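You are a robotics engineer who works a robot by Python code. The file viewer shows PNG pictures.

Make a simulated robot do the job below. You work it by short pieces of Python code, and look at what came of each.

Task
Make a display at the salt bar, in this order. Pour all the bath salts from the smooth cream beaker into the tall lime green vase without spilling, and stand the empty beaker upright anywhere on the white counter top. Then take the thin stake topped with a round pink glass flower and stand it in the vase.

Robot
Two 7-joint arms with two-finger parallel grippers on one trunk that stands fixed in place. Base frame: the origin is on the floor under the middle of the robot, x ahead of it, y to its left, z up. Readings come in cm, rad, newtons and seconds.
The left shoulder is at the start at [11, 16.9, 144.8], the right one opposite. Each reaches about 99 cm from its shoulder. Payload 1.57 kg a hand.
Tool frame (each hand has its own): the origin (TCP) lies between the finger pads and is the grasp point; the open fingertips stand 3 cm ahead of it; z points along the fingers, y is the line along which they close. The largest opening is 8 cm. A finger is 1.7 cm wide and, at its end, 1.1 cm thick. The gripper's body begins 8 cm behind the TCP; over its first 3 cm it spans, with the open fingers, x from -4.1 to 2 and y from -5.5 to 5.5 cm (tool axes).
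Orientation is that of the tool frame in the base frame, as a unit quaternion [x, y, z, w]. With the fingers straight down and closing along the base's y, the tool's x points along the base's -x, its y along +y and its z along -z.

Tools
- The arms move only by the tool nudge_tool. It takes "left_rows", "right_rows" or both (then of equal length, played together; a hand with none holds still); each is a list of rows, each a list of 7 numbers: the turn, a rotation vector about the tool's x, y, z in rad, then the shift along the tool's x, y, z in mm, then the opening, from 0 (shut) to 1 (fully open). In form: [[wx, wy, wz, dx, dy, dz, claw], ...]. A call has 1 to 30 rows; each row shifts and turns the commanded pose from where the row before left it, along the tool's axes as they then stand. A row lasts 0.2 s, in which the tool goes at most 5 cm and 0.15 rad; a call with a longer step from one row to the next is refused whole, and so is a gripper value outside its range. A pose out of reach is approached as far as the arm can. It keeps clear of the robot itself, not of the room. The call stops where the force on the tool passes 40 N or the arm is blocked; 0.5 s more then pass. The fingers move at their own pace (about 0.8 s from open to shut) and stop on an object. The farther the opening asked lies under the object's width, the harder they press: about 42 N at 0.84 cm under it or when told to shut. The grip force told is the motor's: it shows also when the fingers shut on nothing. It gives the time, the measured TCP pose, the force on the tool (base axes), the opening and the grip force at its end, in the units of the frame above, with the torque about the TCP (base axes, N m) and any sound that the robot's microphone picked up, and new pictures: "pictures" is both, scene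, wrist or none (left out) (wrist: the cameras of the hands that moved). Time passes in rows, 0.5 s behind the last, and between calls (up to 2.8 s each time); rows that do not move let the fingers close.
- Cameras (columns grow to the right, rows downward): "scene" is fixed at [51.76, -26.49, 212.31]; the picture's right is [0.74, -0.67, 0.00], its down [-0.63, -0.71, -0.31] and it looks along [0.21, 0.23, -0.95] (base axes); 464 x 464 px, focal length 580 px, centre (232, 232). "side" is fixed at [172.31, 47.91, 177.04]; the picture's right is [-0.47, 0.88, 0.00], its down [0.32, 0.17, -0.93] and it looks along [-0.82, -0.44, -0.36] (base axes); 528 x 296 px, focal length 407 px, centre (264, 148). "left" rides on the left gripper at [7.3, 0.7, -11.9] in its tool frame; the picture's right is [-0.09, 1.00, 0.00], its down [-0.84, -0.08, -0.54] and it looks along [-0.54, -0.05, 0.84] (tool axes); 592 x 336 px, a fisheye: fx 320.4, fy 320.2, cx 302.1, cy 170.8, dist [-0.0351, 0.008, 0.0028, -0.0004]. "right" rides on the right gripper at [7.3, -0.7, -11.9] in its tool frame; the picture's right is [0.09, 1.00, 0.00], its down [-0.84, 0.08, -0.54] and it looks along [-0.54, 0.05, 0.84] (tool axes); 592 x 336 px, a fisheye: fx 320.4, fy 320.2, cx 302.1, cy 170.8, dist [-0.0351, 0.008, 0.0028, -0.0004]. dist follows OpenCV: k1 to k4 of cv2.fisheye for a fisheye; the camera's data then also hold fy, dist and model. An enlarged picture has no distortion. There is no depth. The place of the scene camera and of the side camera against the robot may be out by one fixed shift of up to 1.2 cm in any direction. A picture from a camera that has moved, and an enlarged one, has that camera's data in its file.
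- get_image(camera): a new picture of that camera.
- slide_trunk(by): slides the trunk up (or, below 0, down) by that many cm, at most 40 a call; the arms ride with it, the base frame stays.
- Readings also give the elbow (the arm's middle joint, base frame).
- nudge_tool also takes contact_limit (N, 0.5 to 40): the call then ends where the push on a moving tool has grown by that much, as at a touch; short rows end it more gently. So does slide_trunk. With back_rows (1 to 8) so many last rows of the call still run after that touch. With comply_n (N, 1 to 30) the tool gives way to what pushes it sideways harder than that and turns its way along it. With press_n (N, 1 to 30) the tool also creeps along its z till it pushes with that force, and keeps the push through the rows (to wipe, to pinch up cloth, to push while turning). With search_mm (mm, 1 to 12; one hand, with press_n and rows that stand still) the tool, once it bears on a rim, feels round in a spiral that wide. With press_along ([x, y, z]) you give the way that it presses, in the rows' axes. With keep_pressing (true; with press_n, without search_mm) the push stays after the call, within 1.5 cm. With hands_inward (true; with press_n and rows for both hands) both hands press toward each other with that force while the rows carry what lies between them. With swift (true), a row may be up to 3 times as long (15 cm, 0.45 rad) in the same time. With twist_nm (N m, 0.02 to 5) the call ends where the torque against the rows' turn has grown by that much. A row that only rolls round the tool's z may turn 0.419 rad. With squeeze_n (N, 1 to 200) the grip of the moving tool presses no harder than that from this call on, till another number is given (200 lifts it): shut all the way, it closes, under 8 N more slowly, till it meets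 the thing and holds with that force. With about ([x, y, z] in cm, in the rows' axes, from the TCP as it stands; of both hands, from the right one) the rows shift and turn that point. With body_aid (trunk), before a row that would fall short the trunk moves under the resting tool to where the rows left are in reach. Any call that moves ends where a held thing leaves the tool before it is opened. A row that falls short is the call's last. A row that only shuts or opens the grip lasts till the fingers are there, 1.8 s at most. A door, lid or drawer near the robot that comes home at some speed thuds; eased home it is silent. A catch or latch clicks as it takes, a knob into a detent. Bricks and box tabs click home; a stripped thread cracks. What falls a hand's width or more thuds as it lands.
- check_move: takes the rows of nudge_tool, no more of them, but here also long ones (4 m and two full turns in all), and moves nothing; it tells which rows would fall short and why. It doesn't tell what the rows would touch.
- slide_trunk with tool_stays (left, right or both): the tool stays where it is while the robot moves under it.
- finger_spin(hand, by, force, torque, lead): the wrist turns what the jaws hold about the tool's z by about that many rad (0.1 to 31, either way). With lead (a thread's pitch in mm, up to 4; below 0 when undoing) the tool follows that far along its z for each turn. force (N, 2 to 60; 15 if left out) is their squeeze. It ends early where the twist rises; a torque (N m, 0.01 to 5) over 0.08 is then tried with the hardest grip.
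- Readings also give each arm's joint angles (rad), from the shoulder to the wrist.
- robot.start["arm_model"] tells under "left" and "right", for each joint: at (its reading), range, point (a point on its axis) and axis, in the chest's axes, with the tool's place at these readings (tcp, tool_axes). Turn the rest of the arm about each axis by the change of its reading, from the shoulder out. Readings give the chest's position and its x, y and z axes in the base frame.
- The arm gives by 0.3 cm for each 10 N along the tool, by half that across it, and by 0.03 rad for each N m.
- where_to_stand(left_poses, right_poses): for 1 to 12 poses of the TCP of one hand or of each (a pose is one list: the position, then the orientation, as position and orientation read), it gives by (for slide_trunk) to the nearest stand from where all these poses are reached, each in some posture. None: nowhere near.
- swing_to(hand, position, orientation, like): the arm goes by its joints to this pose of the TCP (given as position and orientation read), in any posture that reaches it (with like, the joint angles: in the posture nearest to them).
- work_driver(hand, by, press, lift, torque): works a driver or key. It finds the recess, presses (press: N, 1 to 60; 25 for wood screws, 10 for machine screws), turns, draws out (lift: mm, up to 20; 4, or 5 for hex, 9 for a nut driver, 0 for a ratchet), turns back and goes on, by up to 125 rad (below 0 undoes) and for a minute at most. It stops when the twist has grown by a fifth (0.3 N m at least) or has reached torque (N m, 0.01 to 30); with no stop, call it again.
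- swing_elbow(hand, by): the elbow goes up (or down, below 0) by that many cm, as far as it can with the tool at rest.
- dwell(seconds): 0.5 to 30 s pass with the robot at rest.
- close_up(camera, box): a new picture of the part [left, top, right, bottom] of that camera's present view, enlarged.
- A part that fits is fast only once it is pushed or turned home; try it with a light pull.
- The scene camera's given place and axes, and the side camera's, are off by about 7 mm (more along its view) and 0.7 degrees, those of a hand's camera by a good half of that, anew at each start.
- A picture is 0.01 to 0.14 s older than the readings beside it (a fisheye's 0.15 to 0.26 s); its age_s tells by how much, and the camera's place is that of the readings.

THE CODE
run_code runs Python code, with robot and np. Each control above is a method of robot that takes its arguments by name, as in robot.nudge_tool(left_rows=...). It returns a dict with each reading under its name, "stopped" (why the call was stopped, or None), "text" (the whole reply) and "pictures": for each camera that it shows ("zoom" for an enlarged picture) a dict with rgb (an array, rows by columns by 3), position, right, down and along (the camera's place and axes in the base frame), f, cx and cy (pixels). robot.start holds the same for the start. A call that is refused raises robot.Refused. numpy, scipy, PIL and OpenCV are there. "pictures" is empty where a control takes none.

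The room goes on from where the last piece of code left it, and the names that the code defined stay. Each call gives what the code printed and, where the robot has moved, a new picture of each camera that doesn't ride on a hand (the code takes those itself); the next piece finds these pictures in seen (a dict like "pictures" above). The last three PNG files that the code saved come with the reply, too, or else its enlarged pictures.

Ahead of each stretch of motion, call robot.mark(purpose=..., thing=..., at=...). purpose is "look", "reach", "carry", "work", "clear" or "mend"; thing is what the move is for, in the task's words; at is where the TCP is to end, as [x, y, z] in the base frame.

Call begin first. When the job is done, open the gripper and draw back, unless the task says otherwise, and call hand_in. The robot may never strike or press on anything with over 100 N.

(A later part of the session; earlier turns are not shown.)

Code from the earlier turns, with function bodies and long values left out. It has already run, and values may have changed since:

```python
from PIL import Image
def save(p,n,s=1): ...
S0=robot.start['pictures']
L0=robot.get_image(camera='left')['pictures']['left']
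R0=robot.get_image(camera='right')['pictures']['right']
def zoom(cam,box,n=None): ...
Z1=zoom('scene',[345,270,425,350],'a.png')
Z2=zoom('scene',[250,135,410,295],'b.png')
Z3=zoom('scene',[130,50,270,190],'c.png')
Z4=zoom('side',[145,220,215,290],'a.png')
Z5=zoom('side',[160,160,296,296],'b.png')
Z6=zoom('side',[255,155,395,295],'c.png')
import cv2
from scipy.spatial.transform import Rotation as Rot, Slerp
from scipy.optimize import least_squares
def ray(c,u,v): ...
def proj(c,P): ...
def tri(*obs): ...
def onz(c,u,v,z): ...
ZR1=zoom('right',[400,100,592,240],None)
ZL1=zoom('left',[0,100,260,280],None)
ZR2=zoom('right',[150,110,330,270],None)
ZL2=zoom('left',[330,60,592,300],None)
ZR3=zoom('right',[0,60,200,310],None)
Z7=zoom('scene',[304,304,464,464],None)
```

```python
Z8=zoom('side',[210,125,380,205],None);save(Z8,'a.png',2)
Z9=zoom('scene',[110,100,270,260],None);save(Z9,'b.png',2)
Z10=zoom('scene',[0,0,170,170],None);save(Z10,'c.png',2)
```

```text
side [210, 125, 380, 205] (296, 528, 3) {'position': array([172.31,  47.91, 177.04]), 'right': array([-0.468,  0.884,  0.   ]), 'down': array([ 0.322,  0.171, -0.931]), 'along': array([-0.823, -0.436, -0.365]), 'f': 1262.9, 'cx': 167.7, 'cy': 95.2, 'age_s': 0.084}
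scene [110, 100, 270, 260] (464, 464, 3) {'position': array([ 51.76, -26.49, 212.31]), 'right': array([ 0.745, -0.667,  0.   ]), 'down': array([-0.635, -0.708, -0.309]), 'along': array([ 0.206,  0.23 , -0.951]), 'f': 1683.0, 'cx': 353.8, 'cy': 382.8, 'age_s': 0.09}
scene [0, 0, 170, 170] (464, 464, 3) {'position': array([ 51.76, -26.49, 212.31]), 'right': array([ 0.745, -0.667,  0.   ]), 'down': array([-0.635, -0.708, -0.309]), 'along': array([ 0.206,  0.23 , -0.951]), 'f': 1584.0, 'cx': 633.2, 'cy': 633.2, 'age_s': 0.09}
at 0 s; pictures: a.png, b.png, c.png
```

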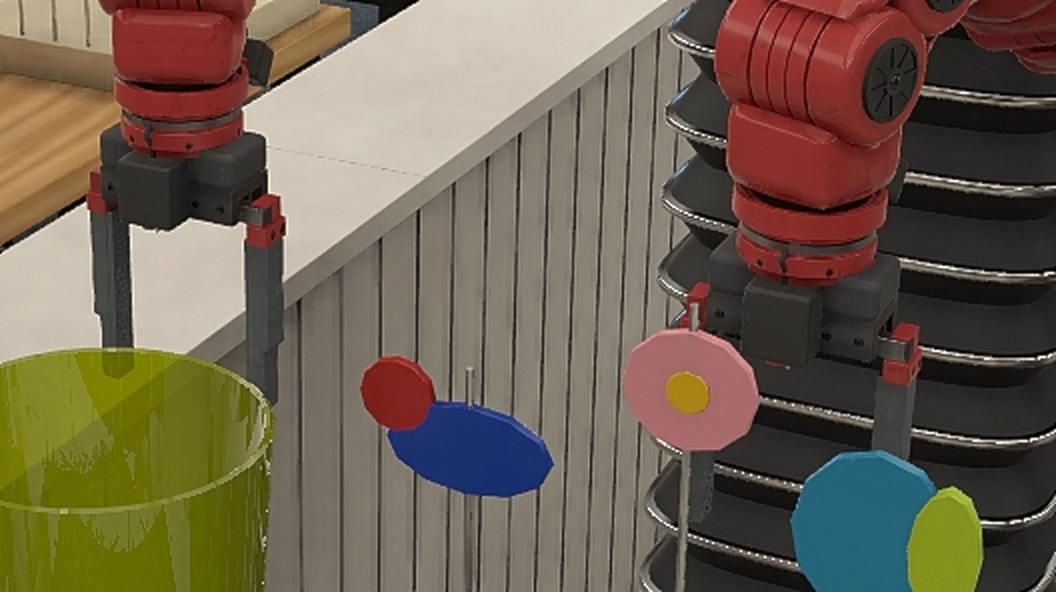

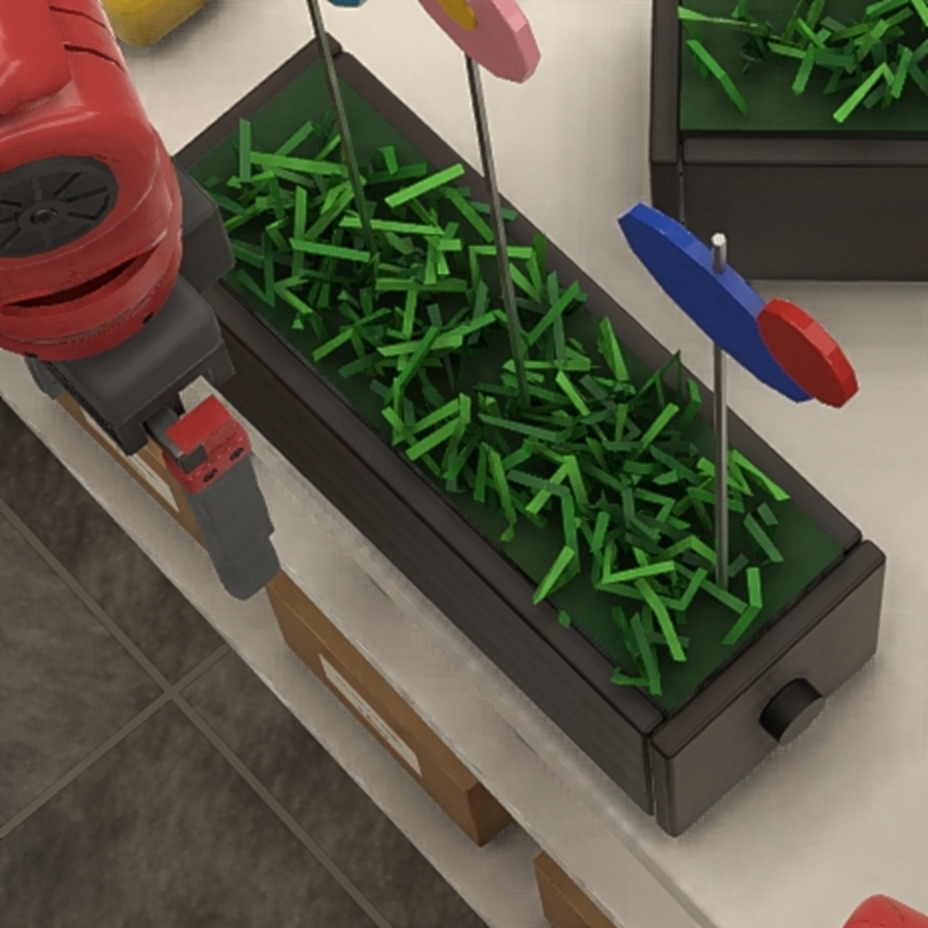

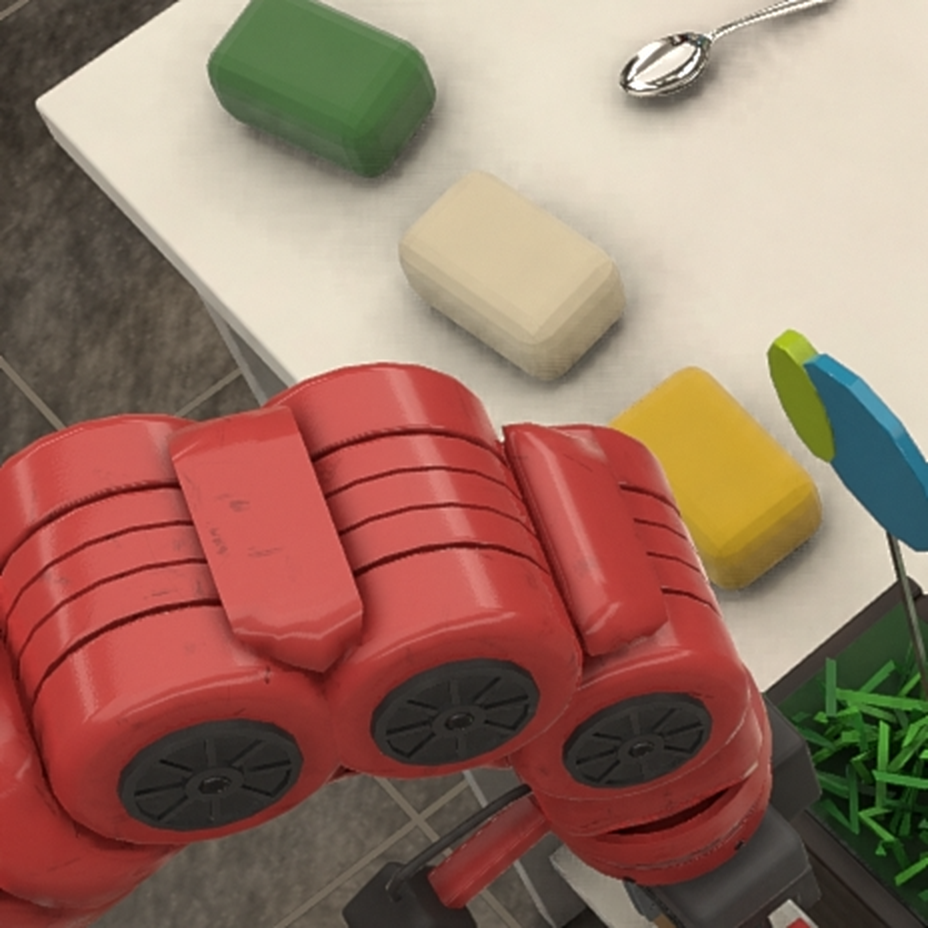

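```python
h=lambda c,u,v:(c,u/2,v/2)
camid=lambda c:{51.76:0,172.31:1,57.99:2,58.03:3}[round(float(c['position'][0]),2)]
pts={
'p1rb':[h(Z9,673,836),h(ZR1,150,433),h(ZL1,1050,354)],
'p1rt':[h(Z9,665,755),h(ZR1,268,560)],
'p1lt':[h(ZR1,1168,604),h(ZL2,369,400)],
'p1lb':[h(ZR1,890,470),h(ZL2,281,317)],
'p2':[h(ZR1,642,1060),h(ZL2,217,824),(Z3,308,101)],
'sp1':[h(ZR1,990,1042),h(ZL2,682,767)],
'sp2':[h(ZL2,780,677),h(Z10,712,37),h(ZR1,1170,952)],
'junc':[h(Z7,535,750),h(ZR3,775,260),h(ZL1,116,413)],
'sh1':[h(ZR1,924,316),h(ZL2,659,155)],
'sh2':[h(ZR1,573,193),h(ZL2,441,107)],
'sh3':[h(ZR3,1068,153),h(ZL1,627,260),h(Z7,415,722)],
'sign':[h(Z7,727,323),h(ZR3,965,545),h(ZL1,392,623)],
'wood':[(Z2,364,294),h(ZR2,903,900)],
'pink':[(Z3,191,118),h(Z8,695,305)],
'blue':[h(Z9,719,238),h(Z8,470,368)],
'lf':[h(Z9,250,588),h(Z8,700,520)],
'rf':[h(Z8,118,375)],
'f1':[h(ZR1,657,148),h(ZL2,521,55)],
'f2':[h(ZR1,997,182),h(ZL2,843,17)],
'f3':[h(ZR1,303,111),h(ZL2,217,84)],
}
known={'lf':[65.48,16.88-4.5,115.55],'rf':[65.48,-16.93-4.5,115.8]}
def corr(c,x):
    R=Rot.from_rotvec(x[3:6]).as_matrix();d=dict(c)
    d['position']=c['position']+x[:3]
    for k in('right','down','along'):d[k]=R@c[k]
    return d
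names=list(pts)
P0=np.array([known[n] if n in known else tri(*pts[n])[0] for n in names])
vrim=[(Z2,u,v) for u,v in [(220,52),(78,190),(374,200),(235,329),(120,91),(330,95),(330,295),(120,286)]]+[h(Z8,u,v) for u,v in[(120,349),(273,418),(60,511),(200,487),(210,365),(20,358)]]+[(Z5,194,61)]
def res(x):
    C=x[:24].reshape(4,6);P=x[24:-4].reshape(-1,3);V=x[-4:];r=[]
    for n,p in zip(names,P):
        for c,u,v in pts[n]:
            r+=list((proj(corr(c,C[camid(c)]),p)[0]-[u,v])/1.5)
        if n in known:r+=list((p-known[n])/0.25)
        if n[0]=='f':r.append(p[2]/0.5)
    r.append((P[0,2]-P[3,2])/0.1);r.append((P[0,2]-P[names.index('wood'),2])/0.15)
    for c,u,v in vrim:
        q=onz(corr(c,C[camid(c)]),u,v,V[2]);r.append((np.hypot(*(q[:2]-V[:2]))-V[3])/0.15)
    for i in range(4):
        r+=list(C[i,:3]/(0.8 if i<2 else 0.25))+list(C[i,3:]/(0.008 if i<2 else 0.0045))
    return np.array(r)
s=least_squares(res,np.r_[np.zeros(24),P0.ravel(),85.8,-11.2,124,8],loss='soft_l1')
C=s.x[:24].reshape(4,6);print(C);print('vase',s.x[-4:],s.cost)
for n,p in zip(names,s.x[24:-4].reshape(-1,3)):print(n,p,[ (proj(corr(c,C[camid(c)]),p)[0]-[u,v]).round(1) for c,u,v in pts[n]])
cc=lambda c:corr(c,C[camid(c)])
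```

```text
[[ 0.515  0.47   0.019  0.012  0.015 -0.003]
 [-0.179  0.353 -0.368 -0.    -0.    -0.002]
 [ 0.484  0.062  0.051 -0.003 -0.004  0.001]
 [-0.207 -0.012 -0.012  0.002  0.     0.001]]
vase [ 85.273 -10.136 124.357   8.24 ] 10.399147205054312
p1rb [74.163  3.607 90.583] [array([ 0.2, -0.2]), array([ 0.2, -0.5]), array([-0.2,  0.4])]
p1rt [ 74.182   3.654 100.231] [array([ 0., -0.]), array([ 0., -0.])]
p1lt [ 73.07   33.344 100.333] [array([ 0. , -0.1]), array([0. , 0.1])]
p1lb [73.047 33.409 90.594] [array([-0.2, -0.3]), array([0.3, 0.1])]
p2 [ 97.155  29.812 100.457] [array([ 0.6, -0.5]), array([-0.1, -0.1]), array([ 0.7, -0.1])]
sp1 [106.816  64.434  90.524] [array([-0. ,  0.2]), array([-0. , -0.2])]
sp2 [97.607 65.718 91.842] [array([ 0. , -0.7]), array([-0.7,  0.2]), array([-0.5,  1.7])]
junc [ 73.031 -48.135  90.169] [array([ 0.3, -0. ]), array([ 0.6, -0.6]), array([-0.3,  0.3])]
sh1 [76.891 81.931 47.567] [array([ 0.1, -0.5]), array([0. , 0.5])]
sh2 [76.732 81.486  9.812] [array([-0. ,  0.2]), array([-0. , -0.3])]
sh3 [ 77.042 -51.318  47.538] [array([0.3, 0.7]), array([-0.2, -0.5]), array([0. , 0.2])]
sign [ 88.389 -42.82   90.505] [array([-0.5,  0.2]), array([-0.9,  0.2]), array([0.7, 0.5])]
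wood [ 99.502 -17.126  90.567] [array([-0.3, -0. ]), array([-0.2,  0.2])]
pink [ 79.234  16.401 133.472] [array([0.1, 0.1]), array([ 0.2, -0.1])]
blue [ 79.754   6.326 128.536] [array([0.1, 0. ]), array([ 0.1, -0. ])]
lf [ 65.367  12.361 115.446] [array([-0.5, -0.6]), array([-1.5,  0. ])]
rf [ 65.495 -21.54  115.895] [array([0.4, 0.4])]
f1 [72.825 95.947  0.09 ] [array([-0.8,  0.2]), array([ 0.8, -0.4])]
f2 [ 72.556 136.351  -0.039] [array([ 0.4, -0.7]), array([-0.3,  1. ])]
f3 [72.709 55.808 -0.051] [array([ 0.4, -0.1]), array([-0.4,  0.2])]
at 0 s; pictures: none, as the robot has not moved
```

```python
ZT=90.5
brim=[(Z1,u,v) for u,v in [(225,97),(180,108),(140,135),(112,180),(107,220),(118,272),(150,320),(200,355),(250,366),(300,356),(345,324),(372,282),(379,240),(368,185),(335,137),(285,107)]]
brim+=[h(ZR2,u,v) for u,v in [(458,610),(500,638),(545,688),(571,760),(560,815),(510,863),(440,889),(350,886)]]
brim+=[h(ZL1,u,v) for u,v in [(420,626),(380,635),(367,660),(390,703),(450,737),(480,640),(533,672)]]
brim+=[(Z4,u,v) for u,v in [(300,100),(255,73),(215,142),(270,134),(290,84)]]
def ell(q,E):
    d=Rot.from_euler('z',-E[4]).apply([q[0]-E[0],q[1]-E[1],0]);return (np.hypot(d[0]/E[2],d[1]/E[3])-1)*(E[2]+E[3])/2
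f=lambda x:[ell(onz(cc(c),u,v,x[5]),x) for c,u,v in brim]
sb=least_squares(f,[87,-30,4.8,4.2,1.5,100]);print(sb.x,np.round(sb.fun,2));BE=sb.x
bbot=[(Z1,u,v) for u,v in [(87,262),(97,307),(125,344),(165,367),(200,372)]]+[h(ZR2,u,v) for u,v in [(530,436),(575,475),(596,525)]]+[h(ZL1,u,v) for u,v in [(540,546),(580,550),(615,570),(633,587)]]
for zz in (90.5,91,91.5,92):
  f=lambda x:[ell(onz(cc(c),u,v,zz),[BE[0],BE[1],x[0],x[1],BE[4]]) for c,u,v in bbot]
  sb2=least_squares(f,[4,3.5]);print(zz,sb2.x,np.round(sb2.fun,2))
from PIL import ImageDraw
def ring(c,a,b,ang,z,n=60):
    t=np.linspace(0,2*np.pi,n);return Rot.from_euler('z',ang).apply(np.c_[a*np.cos(t),b*np.sin(t),0*t])+[c[0],c[1],z]
def over(c,curves,s=2,fix=True):
    im=Image.fromarray(c['rgb']).resize((int(c['rgb'].shape[1]*s),int(c['rgb'].shape[0]*s)),Image.LANCZOS);d=ImageDraw.Draw(im)
    for cu in curves:
        p=proj(cc(c) if fix else c,cu)*s
        if len(p)==1:d.ellipse([p[0,0]-3,p[0,1]-3,p[0,0]+3,p[0,1]+3],outline='cyan')
        else:d.line([tuple(q) for q in p],fill='cyan')
    return im
cur=[ring(BE,BE[2],BE[3],BE[4],BE[5]),ring(BE,sb2.x[0],sb2.x[1],BE[4],91.5)]
over(Z1,cur).save('a.png');over(Z4,cur).save('b.png');over(ZL1,cur).save('c.png')
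```

```text
[ 86.999 -29.592   4.571   4.589   1.787  98.908] [-0.05 -0.07 -0.04 -0.01 -0.05 -0.07 -0.06  0.01  0.05  0.01 -0.03  0.02  0.02  0.04  0.04 -0.04  0.02  0.01  0.01  0.07  0.12  0.06  0.09  0.01
  0.08 -0.01 -0.1   0.04 -0.07  0.08  0.06 -0.03  0.07 -0.1  -0.09 -0.05]
90.5 [3.636 3.612] [-0.03 -0.03 -0.02  0.02  0.04  0.02  0.08  0.06 -0.01  0.02 -0.11 -0.03]
91 [4.05  3.749] [-0.26 -0.12 -0.04 -0.04 -0.12  0.09 -0.02 -0.2   0.14  0.31  0.13  0.13]
91.5 [4.521 3.872] [-0.49 -0.2  -0.04 -0.08 -0.27  0.17 -0.11 -0.45  0.36  0.57  0.31  0.23]
92 [5.049 3.989] [-0.71 -0.27 -0.04 -0.11 -0.39  0.26 -0.18 -0.71  0.6   0.81  0.45  0.28]
at 0 s; pictures: a.png, b.png, c.png
```

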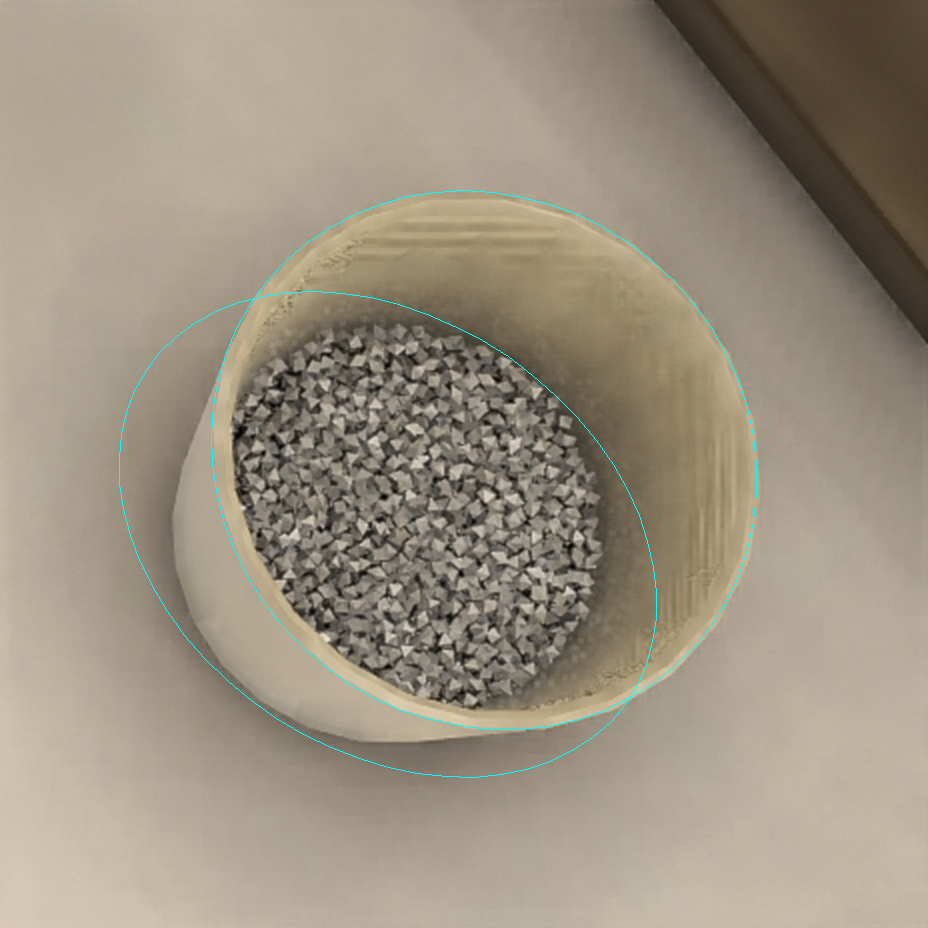

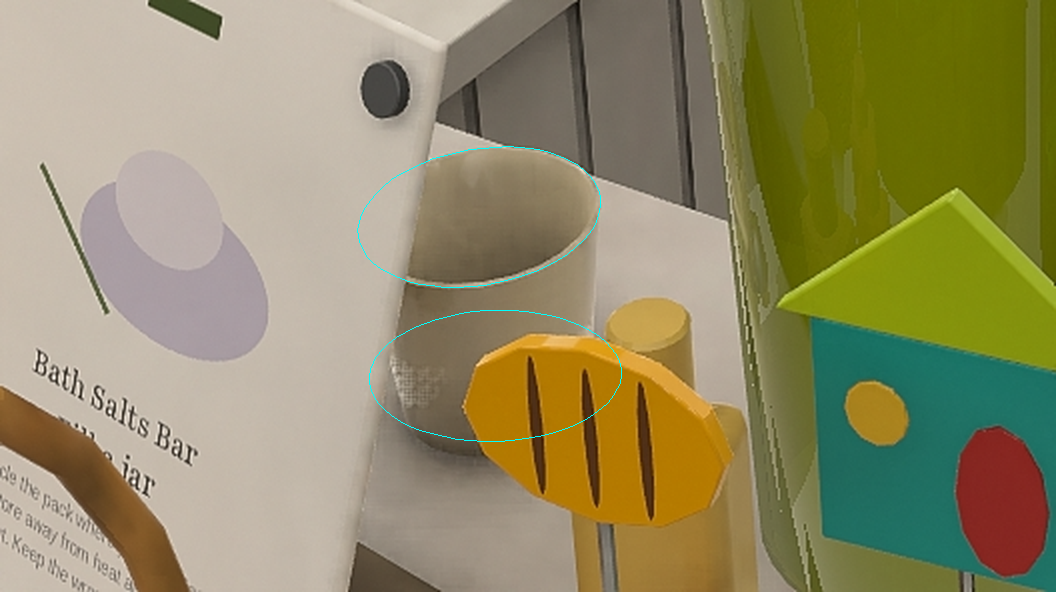

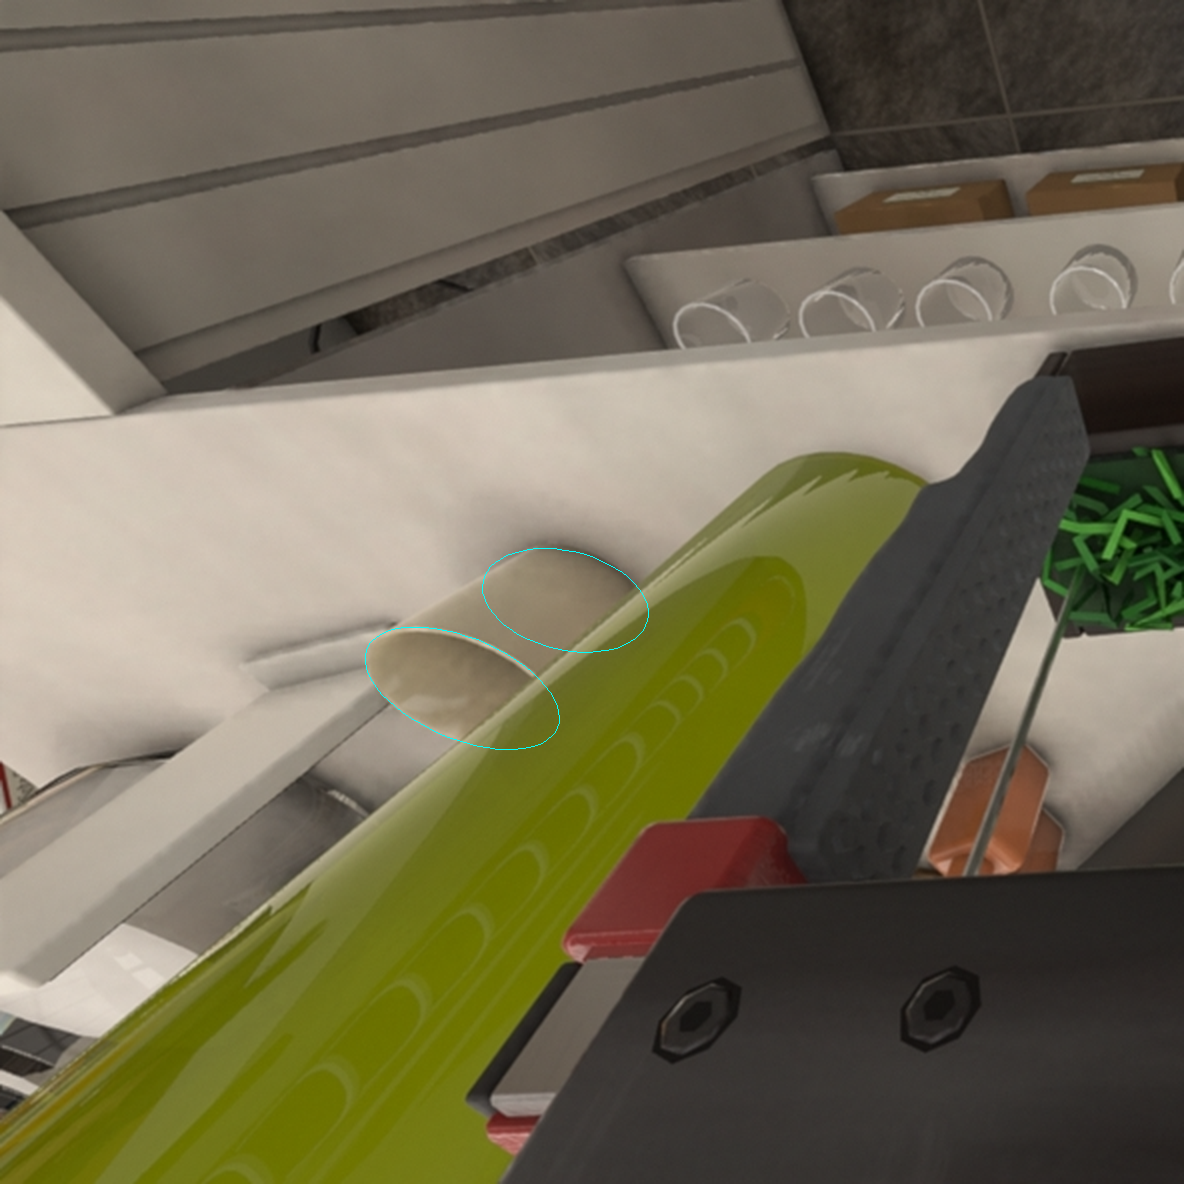

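```python
U=lambda v:np.array(v,float)/np.linalg.norm(v)
def build(hand):
    m=robot.start['arm_model'][hand];A=[np.array(a) for a in m['axis']];P=[np.array(p) for p in m['point']];q=m['at']
    J=[];d=np.array([0.0034,0,-1.]);prev=P[0]
    for i in range(7):
        n=int(round(np.linalg.norm(A[i])));a=U(A[i])
        if n==1:J.append((i,a,P[i]));prev=P[i];continue
        ds=[Rot.from_rotvec(a*q[i]*k).apply(d) for k in range(n+1)]
        sol,r,_,_=np.linalg.lstsq(np.c_[ds[0],sum(ds[1:n])],P[i]-prev,rcond=None);print(hand,i,sol,r)
        p=P[i]-sol[1]*sum(ds[1:n])
        for k in range(n):
            J.append((i,a,p.copy()));p=p+sol[1]*ds[k+1]
        d=ds[n];prev=P[i]
    return dict(J=J,q0=np.array(q),tcp=np.array(m['tcp']),R=np.array(m['tool_axes']).T,rng=np.array(m['range']))
ARM={k:build(k) for k in('left','right')}
chest=np.array(robot.start['chest position']);CR=np.array(robot.start['chest axes']).T
def fk(hand,q,dz=0):
    a=ARM[hand];R=np.eye(3);t=np.zeros(3);ps=[]
    for i,ax,p in a['J']:
        ps.append(R@p+t);Ri=Rot.from_rotvec(ax*(q[i]-a['q0'][i])).as_matrix()
        t=R@(p-Ri@p)+t;R=R@Ri
    ps.append(R@a['tcp']+t);ps=np.array(ps)@CR.T+chest+[0,0,dz]
    return ps[-1],Rot.from_matrix(CR@R@a['R']),ps
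def ik(hand,p,R,q0,dz=0,w=0.3):
    a=ARM[hand]
    def f(q):
        pp,RR,_=fk(hand,q,dz);return np.r_[pp-p,30*(RR*R.inv()).as_rotvec(),w*(q-q0)]
    s=least_squares(f,np.clip(q0,a['rng'][:,0]+1e-4,a['rng'][:,1]-1e-4),bounds=a['rng'].T);return s.x,np.linalg.norm(s.fun[:6])
st=dict(robot.start)
def pose(hand):return np.array(st[hand+'_position']),Rot.from_quat(st[hand+'_orientation'])
def rows_of(p0,R0_,path):
    rows=[]
    for p,R,g in path:
        rows.append([*(R0_.inv()*R).as_rotvec(),*(R0_.inv().apply(p-p0)*10),g]);p0,R0_=p,R
    return [[float(v) for v in r] for r in rows]
def frame(z,y):
    z=U(z);y=U(np.array(y)-np.dot(y,z)*z);return Rot.from_matrix(np.c_[np.cross(y,z),y,z])
BC=np.array([87.0,-29.6,98.9]);VC=np.array([85.27,-10.14,124.36])
def grasp(psi,al=np.radians(45),BC=BC):
    t=np.array([np.cos(psi),np.sin(psi),0]);n=np.array([-np.sin(psi),np.cos(psi),0]) # n: inward
    ta=np.radians(6.5);g=np.array([0,0,-1])*np.cos(ta)+n*np.sin(ta);y=n*np.cos(ta)+np.array([0,0,1])*np.sin(ta)
    z=g*np.cos(al)+t*np.sin(al)
    p=BC-n*4.55+g*1.1+y*0.52-t*0.2
    return p,frame(z,y)
for psi in(-0.2,0,0.2):
    pg,Rg=grasp(psi);q,e=ik('right',pg,Rg,np.array(st['right_joint angles']));print(psi,pg,q,e)
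    print(robot.check_move(right_rows=rows_of(*pose('right'),[(pg,Rg,0.5)]))['text'])
print(fk('right',q)[2])
```

```text
left 1 [8.495 5.757] [0.]
left 2 [5.755 5.759] [0.]
left 3 [5.747 5.76 ] [0.]
left 5 [5.453 5.756] [0.]
right 1 [8.504 5.755] [0.]
right 2 [5.773 5.74 ] [0.]
right 3 [5.778 5.754] [0.]
right 5 [5.461 5.757] [0.]
-0.2 [ 86.027 -33.391  97.866] [ 0.436  0.46  -0.117 -0.008  0.099 -0.19  -0.038] 0.021373587263628854
every row is in reach
0 [ 86.8   -33.509  97.866] [ 0.311  0.467  0.007 -0.016  0.515 -0.214 -0.575] 1.303122896177928
right hand would fall short: row 1 (row 1: the arm can't take that pose from this posture; short by 2.2 cm and 0.052 rad; the last pose is in reach with the trunk moved by -5.0 cm; with body_aid the robot looks for a place from which the rows are in reach)
0.2 [ 87.581 -33.471  97.866] [ 0.343  0.469  0.014 -0.016  0.68  -0.249 -0.869] 3.4090430738599173
right hand would fall short: row 1 (row 1: the arm can't take that pose from this posture; short by 6.1 cm and 0.14 rad; no clear posture reaches the last pose from here; it does with the tool turned by [-0.192, -0.384, -0.297] rad about the base axes; with body_aid the robot looks for a place from which the rows are in reach)
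[[ 10.949 -16.82  144.684]
 [ 10.952 -16.813 136.18 ]
 [ 13.403 -17.688 131.047]
 [ 17.775 -19.249 127.645]
 [ 23.141 -21.165 126.715]
 [ 28.448 -23.145 125.783]
 [ 33.764 -25.206 124.845]
 [ 39.039 -27.26  123.819]
 [ 44.298 -29.309 122.7  ]
 [ 49.539 -31.351 121.489]
 [ 54.76  -33.384 120.194]
 [ 59.715 -35.318 118.955]
 [ 64.867 -36.371 116.613]
 [ 69.627 -36.378 113.375]
 [ 73.879 -35.294 109.282]
 [ 84.847 -32.494  98.694]]
at 0 s; pictures: scene, side
```

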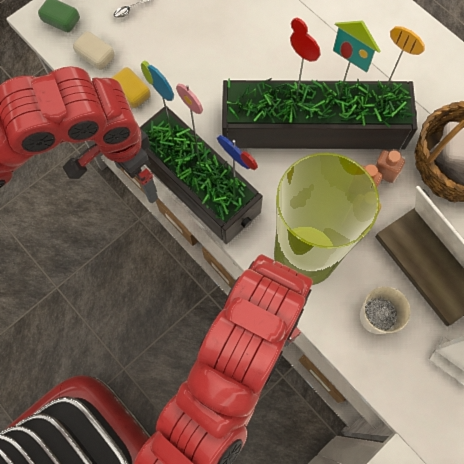

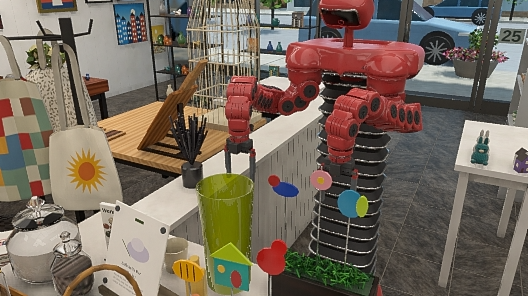

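```python
def boxpts(x,y,z,st_=1.0):
    g=[np.linspace(a,b,max(2,int((b-a)/st_)+1)) for a,b in(x,y,z)];return np.array(np.meshgrid(*g)).reshape(3,-1).T
def handpts(op):
    return np.vstack([boxpts((-.85,.85),(op/2,op/2+1.4),(-8,3)),boxpts((-.85,.85),(-op/2-1.4,-op/2),(-8,3)),boxpts((-4.1,2),(-5.5,5.5),(-12.5,-8)),boxpts((5,10.5),(-3,3),(-16,-10))]+[ring([0,0],4,4,0,z,24) for z in range(-19,-12)])
def vdist(P):
    r=np.hypot(*(P[:,:2]-VC[:2]).T);a=np.array([5.8,90.5]);b=np.array([8.25,124.4]);Q=np.c_[r,P[:,2]]
    t=np.clip((Q-a)@(b-a)/((b-a)@(b-a)),0,1);return np.linalg.norm(Q-a-t[:,None]*(b-a),axis=1)
bpts=np.vstack([ring([0,0],4.58-0.114*d,4.58-0.114*d,0,-d,36) for d in np.linspace(0,8.4,8)])
PSI=-0.2
pg,Rg=grasp(PSI)
def pourpose(tau,head,lip,beta=np.radians(45)):
    a=PSI+np.pi/2-beta;d=np.array([np.cos(a),np.sin(a),0]);Rt=Rot.from_rotvec(np.cross([0,0,1],d)*tau)
    z=(Rt*Rg).apply([0,0,1]);Rz=Rot.from_euler('z',head-np.arctan2(z[1],z[0]));Rb=Rz*Rt
    dw=Rz.apply(d)
    if callable(lip):lip=lip(dw)
    return lip+Rb.apply(pg-(BC+d*4.5)),Rb*Rg,Rb,dw
for dz in(0,-6):
  q,e=ik('right',pg,Rg,np.array(st['right_joint angles']),dz);print(dz,q,e)
  for zz in(10,20,30,36):
    q,e=ik('right',pg+[0,0,zz],Rg,q,dz);print(q,round(e,2))
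  for tau,head,hh,back in[(20,-0.1,10.5,9),(40,0,9,6),(60,0.1,6.5,3.5),(75,0.2,4,2.5),(90,0.25,3,2.5),(105,0.3,3,2.5),(120,0.3,3,2),(135,0.3,3.5,1.5)]:
    p,R,Rb,dw=pourpose(np.radians(tau),head,lambda dw:VC-dw*back+[0,0,hh])
    q,e=ik('right',p,R,q,dz)
    print(tau,p,R.apply([0,0,1]),dw[:2],q,round(e,2),'clr',vdist(R.apply(handpts(1))+p).min().round(1),vdist(Rb.apply(bpts+BC-pg)+p).min().round(1),(vdist(fk('right',q,dz)[2][:-2]).min()-5.5).round(1))
```

```text
0 [ 0.436  0.46  -0.117 -0.008  0.099 -0.19  -0.038] 0.021373587263628854
[ 0.427  0.423 -0.118  0.151  0.035 -0.365  0.015] 0.0
[ 0.429  0.477 -0.12   0.167  0.052 -0.438  0.05 ] 0.0
[ 0.415  0.576 -0.102  0.107  0.115 -0.455  0.069] 0.0
[ 0.258  0.646  0.004  0.048  0.127 -0.446  0.004] 0.51
20 [ 77.23  -24.573 136.421] [ 0.523 -0.053 -0.851] [0.619 0.785] [ 0.33   0.63  -0.126  0.171  0.068 -0.67  -0.178] 0.0 clr 11.0 5.3 28.4
40 [ 88.589 -22.309 137.328] [ 0.444  0.    -0.896] [-0.057  0.998] [ 0.082  0.646  0.002  0.088  0.037 -0.55  -1.032] 8.49 clr 10.1 4.9 23.5
60 [ 92.667 -14.352 136.756] [ 0.55   0.055 -0.833] [-0.674  0.738] [-0.017  0.646  0.002  0.059  0.046 -0.47  -1.702] 8.63 clr 8.8 4.0 20.3
75 [ 91.282 -10.389 135.245] [ 0.681  0.138 -0.719] [-0.881  0.473] [-0.049  0.646  0.005  0.041  0.11  -0.42  -2.076] 4.06 clr 7.4 3.0 18.9
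90 [ 89.44   -8.733 134.765] [ 0.805  0.206 -0.557] [-0.951  0.308] [ 0.018  0.591 -0.038  0.11   0.177 -0.415 -2.286] 0.0 clr 7.4 3.6 17.4
105 [ 87.329  -7.872 134.781] [ 0.893  0.276 -0.356] [-0.981  0.193] [ 0.054  0.461 -0.061  0.276  0.218 -0.434 -2.447] 0.0 clr 6.9 4.8 14.8
120 [ 84.901  -7.421 134.29 ] [ 0.947  0.293 -0.131] [-0.987  0.163] [ 0.034  0.368 -0.059  0.362  0.242 -0.381 -2.592] 0.0 clr 4.3 6.0 12.5
135 [ 82.727  -7.067 133.828] [0.95  0.294 0.103] [-0.987  0.161] [-0.002  0.3   -0.038  0.395  0.327 -0.281 -2.768] 0.0 clr 2.2 6.6 11.1
-6 [ 0.679  0.503 -0.285 -0.02  -0.012 -0.216  0.13 ] 0.003389056480238435
[ 0.756  0.523 -0.339  0.051 -0.009 -0.327  0.169] 0.0
[ 0.68   0.591 -0.28   0.052  0.114 -0.385  0.16 ] 0.0
[ 0.262  0.646  0.001  0.048  0.128 -0.446  0.006] 0.51
[ 0.254  0.646  0.006  0.095  0.123 -0.492  0.026] 2.69
20 [ 77.23  -24.573 136.421] [ 0.523 -0.053 -0.851] [0.619 0.785] [ 0.128  0.646 -0.003  0.181  0.016 -0.681 -0.267] 2.6 clr 11.0 5.3 26.8
40 [ 88.589 -22.309 137.328] [ 0.444  0.    -0.896] [-0.057  0.998] [ 0.082  0.646  0.002  0.127  0.039 -0.584 -1.027] 11.01 clr 10.1 4.9 21.8
60 [ 92.667 -14.352 136.756] [ 0.55   0.055 -0.833] [-0.674  0.738] [-0.017  0.646  0.002  0.098  0.046 -0.506 -1.696] 10.86 clr 8.8 4.0 18.6
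75 [ 91.282 -10.389 135.245] [ 0.681  0.138 -0.719] [-0.881  0.473] [-0.05   0.646  0.005  0.083  0.107 -0.462 -2.058] 6.16 clr 7.4 3.0 17.4
90 [ 89.44   -8.733 134.765] [ 0.805  0.206 -0.557] [-0.951  0.308] [-0.053  0.646  0.007  0.072  0.18  -0.413 -2.312] 1.08 clr 7.4 3.6 16.9
105 [ 87.329  -7.872 134.781] [ 0.893  0.276 -0.356] [-0.981  0.193] [ 0.004  0.522 -0.018  0.24   0.257 -0.446 -2.44 ] 0.0 clr 6.9 4.8 14.8
120 [ 84.901  -7.421 134.29 ] [ 0.947  0.293 -0.131] [-0.987  0.163] [-0.     0.421 -0.021  0.346  0.271 -0.409 -2.547] 0.0 clr 4.3 6.0 12.5
135 [ 82.727  -7.067 133.828] [0.95  0.294 0.103] [-0.987  0.161] [-0.024  0.347 -0.011  0.393  0.314 -0.321 -2.691] 0.0 clr 2.2 6.6 11.1
at 0 s; pictures: none, as the robot has not moved
```

```python
PSI=-0.28
pg,Rg=grasp(PSI)
dz=0
for plan in ([(15,-0.2,12,15,0),(30,-0.15,10.5,10,0),(45,-0.1,9,6.5,0),(60,-0.05,6.5,4,3),(75,0,4,3,8),(90,0.05,2.5,2.5,13),(105,0.1,2.5,2.5,18),(120,0.1,3,2,23),(135,0.1,4,1.5,28)],):
  q,e=ik('right',pg,Rg,np.array(st['right_joint angles']),dz);print(dz,q,e)
  path=[(pg,Rg,0.5)]
  for zz in(10,20,30,36):
    q,e=ik('right',pg+[-zz/8,0,zz],Rg,q,dz);print(q,round(e,2));path.append((pg+[-zz/8,0,zz],Rg,0))
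  for tau,head,hh,back,be in plan:
    p,R,Rb,dw=pourpose(np.radians(tau),head,lambda dw:VC-dw*back+[0,0,hh],np.radians(be));path.append((p,R,0))
    q,e=ik('right',p,R,q,dz)
    print(tau,p,R.apply([0,0,1]),dw[:2],q,round(e,2),'clr',vdist(R.apply(handpts(1))+p).min().round(1),vdist(Rb.apply(bpts+BC-pg)+p).min().round(1),(vdist(fk('right',q,dz)[2][:-2]).min()-5.5).round(1))
  r=robot.check_move(right_rows=rows_of(*pose('right'),path));print(r)
```

```text
0 [ 0.513  0.452 -0.186  0.001 -0.123 -0.195  0.22 ] 0.005922395700969765
[ 0.55   0.393 -0.231  0.188 -0.168 -0.39   0.138] 0.0
[ 0.562  0.43  -0.249  0.236 -0.156 -0.489  0.141] 0.0
[ 0.574  0.503 -0.24   0.232 -0.071 -0.551  0.184] 0.0
[ 0.568  0.563 -0.213  0.205  0.018 -0.569  0.213] 0.0
15 [ 83.825 -33.486 137.538] [ 0.701 -0.142 -0.699] [0.053 0.999] [ 0.263  0.646 -0.017  0.092  0.03  -0.502 -0.222] 0.12 clr 17.1 10.6 27.8
30 [ 89.123 -27.518 138.169] [ 0.753 -0.114 -0.648] [-0.227  0.974] [ 0.133  0.646 -0.001  0.065 -0.015 -0.431 -0.534] 1.95 clr 13.8 7.6 23.6
45 [ 90.903 -22.054 138.575] [ 0.829 -0.083 -0.553] [-0.441  0.897] [ 0.056  0.646 -0.003  0.049 -0.044 -0.377 -0.797] 0.9 clr 12.0 5.9 21.3
60 [ 90.523 -17.574 137.63 ] [ 0.891 -0.045 -0.453] [-0.577  0.817] [ 0.107  0.569 -0.079  0.149 -0.085 -0.401 -1.025] 0.0 clr 10.2 4.2 18.5
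75 [ 89.699 -14.453 136.205] [ 0.935 -0.    -0.353] [-0.676  0.737] [ 0.135  0.495 -0.136  0.23  -0.146 -0.401 -1.315] 0.0 clr 8.9 3.1 15.5
90 [ 88.392 -11.932 135.214] [ 0.97   0.049 -0.237] [-0.757  0.654] [ 0.126  0.432 -0.167  0.291 -0.179 -0.379 -1.631] 0.0 clr 7.3 3.1 13.1
105 [ 86.964 -10.081 135.125] [ 0.99   0.099 -0.103] [-0.82   0.572] [ 0.102  0.382 -0.173  0.332 -0.152 -0.339 -1.947] 0.0 clr 5.2 4.3 11.8
120 [ 84.989  -8.366 134.958] [0.994 0.1   0.048] [-0.842  0.539] [ 0.012  0.332 -0.14   0.369 -0.154 -0.286 -2.183] 0.0 clr 3.3 6.0 10.9
135 [ 83.17   -6.931 134.78 ] [0.972 0.098 0.212] [-0.856  0.518] [-0.082  0.293 -0.081  0.382 -0.142 -0.207 -2.351] 0.0 clr 2.1 6.9 10.4
{'stopped': None, 'text': 'right hand would fall short: row 7, 8 (row 7: joint 2 at its end (1 is at the shoulder); short by 7.2 cm and 0.349 rad; another posture of the arm reaches the last pose; with body_aid the robot looks for a place from which the rows are in reach)', 'right hand would fall short': 'row 7, 8 (row 7: joint 2 at its end (1 is at the shoulder); short by 7.2 cm and 0.349 rad; another posture of the arm reaches the last pose; with body_aid the robot looks for a place from which the rows are in reach)', 'pictures': {}}
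at 0 s; pictures: scene, side
```

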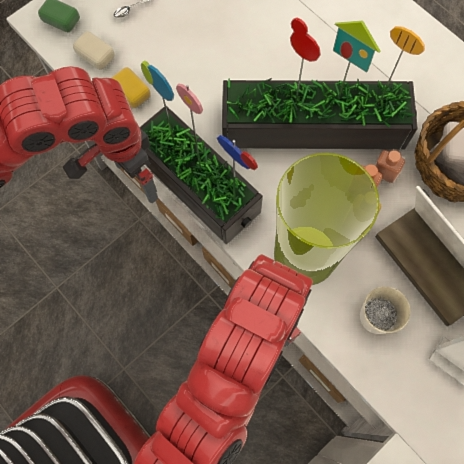

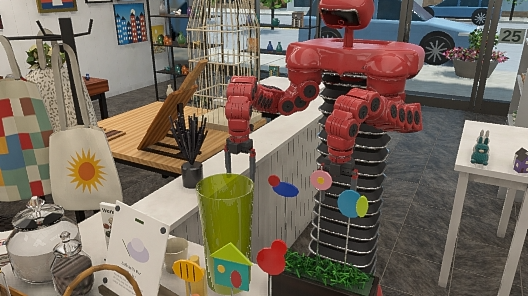

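```python
from scipy.interpolate import CubicSpline, PchipInterpolator
from scipy.spatial.transform import RotationSpline
def smooth(way,n,ease=True):
    P=np.array([w[0] for w in way]);Rs=Rot.concatenate([w[1] for w in way]);G=[w[2] for w in way]
    d=[max(np.hypot(np.linalg.norm(P[i+1]-P[i]),33*(Rs[i].inv()*Rs[i+1]).magnitude()),1e-3) for i in range(len(way)-1)]
    s=np.r_[0,np.cumsum(d)];s/=s[-1]
    w=np.ones(n)
    if ease:
        for i,v in enumerate((0.4,0.75)):
            if ease in(True,'in'):w[i]=min(w[i],v)
            if ease in(True,'out'):w[-1-i]=min(w[-1-i],v)
    t=np.clip(np.cumsum(w)/w.sum(),0,1)
    cp=CubicSpline(s,P,bc_type='natural');cr=RotationSpline(s,Rs)
    return [(cp(x),cr(x),float(np.interp(x,s,G))) for x in t]
def pp(tau,head,hh,back,be):
    p,R,Rb,dw=pourpose(np.radians(tau),head,lambda dw:VC-dw*back+[0,0,hh],np.radians(be));return(p,R,0)
def sim(hand,path,q=None,beaker=False,every=1,dz=0):
    q=np.array(st[hand+'_joint angles']) if q is None else q
    for i,(p,R,g) in enumerate(path):
        q,e=ik(hand,p,R,q,dz);Rb=R*Rg.inv()
        if i%every==0 or i==len(path)-1:
            print(i,p.round(1),q.round(2),round(e,2),'hand',vdist(R.apply(handpts(g*8+.5))+p).min().round(1),'arm',(vdist(fk(hand,q,dz)[2][:-2]).min()-5.5).round(1),*(('bk',vdist(Rb.apply(bpts+BC-pg)+p).min().round(1),'tilt',np.degrees(np.arccos(np.clip(Rb.apply([0,0,1])[2],-1,1))).round()) if beaker else ()))
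    return q
tdir=np.array([np.cos(PSI),np.sin(PSI),0])
ppre=pg+[0,0,7]-tdir*3.5
reach=smooth([(*pose('right'),1),(ppre+[-5,2,7],Slerp([0,1],Rot.concatenate([pose('right')[1],Rg]))(0.75),0.6),(ppre,Rg,0.5)],10)
q=sim('right',reach)
carry=smooth([(pg,Rg,0),(pg+[-0.5,0,8],Rg,0),(np.array([83,-32.5,124]),Rg,0),(np.array([83.5,-28,135]),pp(15,-0.15,0,0,-25)[1],0),pp(50,-0.08,7.5,5,-12)],20)
pour=smooth([pp(50,-0.08,7.5,5,-12),pp(75,0,4,3,3),pp(90,0.05,2.5,2.5,11),pp(105,0.08,2.5,2.5,18),pp(120,0.1,3,2,24),pp(135,0.1,4,1.5,30)],28)
q=sim('right',carry+pour,q,True,2)
print(robot.check_move(right_rows=rows_of(*pose('right'),reach[1::2]+[(pg,Rg,0.5)]+(carry+pour)[1::2]))['text'])
```

```text
0 [ 66.3 -18.  118.6] [ 0.85  0.64 -0.52  0.08  0.33 -0.67  0.33] 0.0 hand 7.5 arm 14.9
1 [ 67.7 -20.1 118.1] [ 0.93  0.64 -0.54  0.08  0.3  -0.64  0.32] 0.0 hand 7.0 arm 15.2
2 [ 69.7 -22.7 117.5] [ 1.02  0.63 -0.58  0.08  0.26 -0.59  0.32] 0.0 hand 6.8 arm 15.4
3 [ 71.7 -25.2 116.6] [ 1.1   0.63 -0.61  0.07  0.23 -0.54  0.33] 0.0 hand 7.1 arm 15.5
4 [ 73.7 -27.4 115.3] [ 1.15  0.62 -0.63  0.06  0.17 -0.49  0.34] 0.0 hand 7.7 arm 15.3
5 [ 75.7 -29.2 113.6] [ 1.15  0.54 -0.63  0.09 -0.07 -0.47  0.32] 0.02 hand 8.5 arm 14.8
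6 [ 77.8 -30.6 111.4] [ 1.16  0.53 -0.63  0.05 -0.12 -0.4   0.35] 0.0 hand 9.2 arm 14.1
7 [ 79.9 -31.5 108.5] [ 1.13  0.52 -0.6   0.02 -0.18 -0.32  0.41] 0.0 hand 9.7 arm 13.4
8 [ 81.5 -32.1 106.2] [ 1.08  0.51 -0.57 -0.01 -0.25 -0.26  0.47] 0.0 hand 10.0 arm 13.2
9 [ 82.4 -32.3 104.9] [ 1.03  0.5  -0.54 -0.02 -0.29 -0.23  0.5 ] 0.0 hand 10.1 arm 13.2
0 [ 85.7 -33.3  99.4] [ 0.6   0.47 -0.25 -0.02 -0.16 -0.19  0.29] 0.01 hand 10.3 arm 12.2 bk 8.4 tilt 0.0
2 [ 85.2 -33.3 106.1] [ 0.74  0.45 -0.35  0.07 -0.23 -0.3   0.27] 0.0 hand 10.0 arm 12.0 bk 7.9 tilt 0.0
4 [ 84.3 -33.3 113.9] [ 0.78  0.46 -0.39  0.13 -0.21 -0.4   0.27] 0.0 hand 9.7 arm 13.0 bk 7.3 tilt 1.0
6 [ 83.3 -32.9 121.4] [ 0.79  0.5  -0.39  0.16 -0.16 -0.46  0.28] 0.0 hand 9.5 arm 16.4 bk 6.4 tilt 1.0
8 [ 82.8 -31.5 128. ] [ 0.78  0.54 -0.39  0.17 -0.09 -0.49  0.25] 0.0 hand 11.7 arm 20.0 bk 5.4 tilt 3.0
10 [ 83.  -29.3 133. ] [ 0.78  0.59 -0.4   0.15 -0.04 -0.49  0.15] 0.0 hand 11.3 arm 22.5 bk 4.7 tilt 10.0
12 [ 84.1 -26.9 136.3] [ 0.78  0.62 -0.41  0.13 -0.   -0.46  0.03] 0.0 hand 11.7 arm 23.3 bk 4.4 tilt 19.0
14 [ 85.9 -24.5 137.7] [ 0.75  0.65 -0.42  0.1  -0.01 -0.41 -0.11] 0.0 hand 11.8 arm 22.4 bk 4.4 tilt 29.0
16 [ 88.1 -22.2 138. ] [ 0.67  0.65 -0.4   0.07 -0.06 -0.36 -0.27] 0.0 hand 11.5 arm 20.4 bk 4.3 tilt 39.0
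18 [ 90.3 -20.3 137.6] [ 0.59  0.65 -0.37  0.04 -0.1  -0.31 -0.43] 0.0 hand 11.1 arm 18.2 bk 4.3 tilt 48.0
20 [ 90.7 -19.6 137.5] [ 0.58  0.65 -0.37  0.04 -0.11 -0.29 -0.48] 0.0 hand 10.9 arm 17.5 bk 4.3 tilt 51.0
22 [ 90.5 -18.5 137.3] [ 0.63  0.65 -0.41  0.04 -0.13 -0.28 -0.54] 0.0 hand 10.4 arm 16.8 bk 4.0 tilt 56.0
24 [ 90.2 -17.3 137. ] [ 0.68  0.65 -0.45  0.04 -0.16 -0.27 -0.61] 0.0 hand 10.0 arm 16.2 bk 3.6 tilt 62.0
26 [ 89.9 -16.1 136.7] [ 0.72  0.65 -0.49  0.04 -0.18 -0.25 -0.69] 0.0 hand 9.4 arm 15.5 bk 3.3 tilt 68.0
28 [ 89.5 -14.9 136.3] [ 0.77  0.65 -0.53  0.04 -0.21 -0.24 -0.77] 0.0 hand 8.8 arm 14.8 bk 3.1 tilt 74.0
30 [ 89.1 -13.7 135.8] [ 0.82  0.65 -0.57  0.04 -0.25 -0.22 -0.84] 0.0 hand 8.1 arm 14.0 bk 2.9 tilt 80.0
32 [ 88.6 -12.7 135.4] [ 0.87  0.65 -0.61  0.03 -0.31 -0.2  -0.89] 0.0 hand 7.6 arm 13.3 bk 2.9 tilt 86.0
34 [ 88.1 -11.7 135.2] [ 0.88  0.59 -0.63  0.07 -0.45 -0.22 -1.04] 0.01 hand 6.8 arm 12.6 bk 3.2 tilt 92.0
36 [ 87.6 -10.8 135.1] [ 0.83  0.5  -0.63  0.12 -0.58 -0.24 -1.34] 0.0 hand 5.9 arm 12.1 bk 3.7 tilt 99.0
38 [ 86.9 -10.  135.1] [ 0.77  0.44 -0.63  0.17 -0.66 -0.24 -1.62] 0.0 hand 5.0 arm 11.7 bk 4.5 tilt 106.0
40 [ 86.   -9.1 135. ] [ 0.7   0.38 -0.63  0.21 -0.69 -0.22 -1.89] 0.0 hand 4.2 arm 11.3 bk 5.2 tilt 113.0
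42 [ 85.   -8.3 134.9] [ 0.64  0.33 -0.63  0.24 -0.7  -0.2  -2.13] 0.0 hand 3.4 arm 11.0 bk 6.0 tilt 120.0
44 [ 84.1  -7.6 134.8] [ 0.59  0.3  -0.63  0.26 -0.69 -0.16 -2.34] 0.0 hand 2.7 arm 10.7 bk 6.5 tilt 127.0
46 [ 83.4  -7.  134.8] [ 0.57  0.27 -0.63  0.27 -0.65 -0.13 -2.53] 0.0 hand 2.2 arm 10.5 bk 6.8 tilt 134.0
47 [ 83.2  -6.9 134.7] [ 0.56  0.27 -0.63  0.27 -0.63 -0.12 -2.58] 0.0 hand 2.1 arm 10.5 bk 6.9 tilt 135.0
every row is in reach
at 0 s; pictures: scene, side
```

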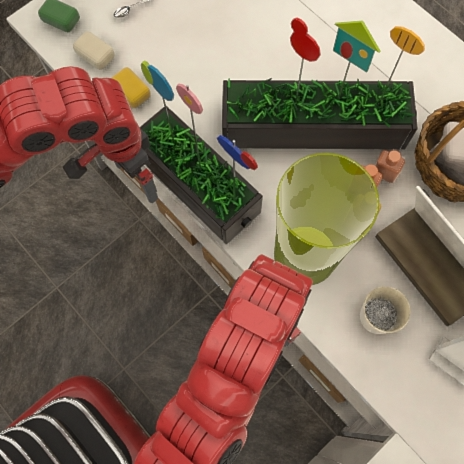

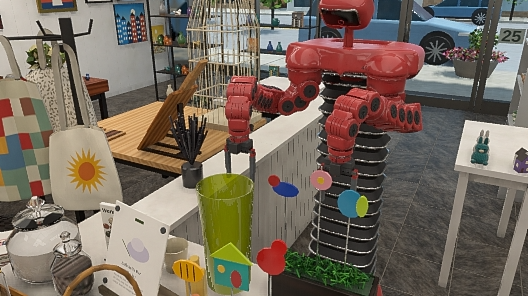

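```python
def go(hand,path,start=None,**kw):
    p0,R0_=start if start is not None else pose(hand)
    r=robot.nudge_tool(**{hand+'_rows':rows_of(p0,R0_,path)},**kw);st.update(r)
    p,R=pose(hand);print('stopped',r['stopped'],'t',r['time'],'pos',p,'err',p-path[-1][0],(R*path[-1][1].inv()).as_rotvec())
    print({k:v for k,v in r.items() if (k.startswith(hand) or k.startswith('chest p') or k not in robot.start)})
    return r
robot.mark(purpose='reach',thing='smooth cream beaker',at=[float(v) for v in pg])
r=go('right',reach,pictures='wrist');W1=r['pictures']['right']
bc=lambda c:[ring(c,4.58,4.58,0,c[2]),ring(c,3.62,3.62,0,c[2]-8.4)]
Cr_tool=(Rot.from_quat(robot.start['right_orientation']).inv().apply(C[3,:3]),Rot.from_quat(robot.start['right_orientation']).inv().apply(C[3,3:]))
Cl_tool=(Rot.from_quat(robot.start['left_orientation']).inv().apply(C[2,:3]),Rot.from_quat(robot.start['left_orientation']).inv().apply(C[2,3:]))
def cw(c,hand):
    R=pose(hand)[1];t=Cr_tool if hand=='right' else Cl_tool;return corr(c,np.r_[R.apply(t[0]),R.apply(t[1])])
over(cw(W1,'right'),bc(BC)+[pg[None]],2,False).save('a.png')
```

```text
stopped None t 2.8 pos [ 82.29 -32.17 104.69] err [-0.074  0.164 -0.176] [ 0.002 -0.001  0.003]
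{'right_position': [82.29, -32.17, 104.69], 'right_orientation': [0.149, 0.91, 0.0, 0.386], 'right_contact_force': [1.2, 1.1, -0.2], 'right_moment': [0.03, 0.02, 0.02], 'right_opening': 4.11, 'right_grip_force': 0.1, 'right_joint angles': [0.888, 0.354, -0.471, 0.157, -0.443, -0.354, 0.19], 'right_elbow': [45.23, -26.34, 119.59], "right joints allow a turn about the tool's z of": [2.793, -3.491], 'chest position': [0.39, 0.11, 136.15]}
at 3 s; pictures: scene, side, a.png
```

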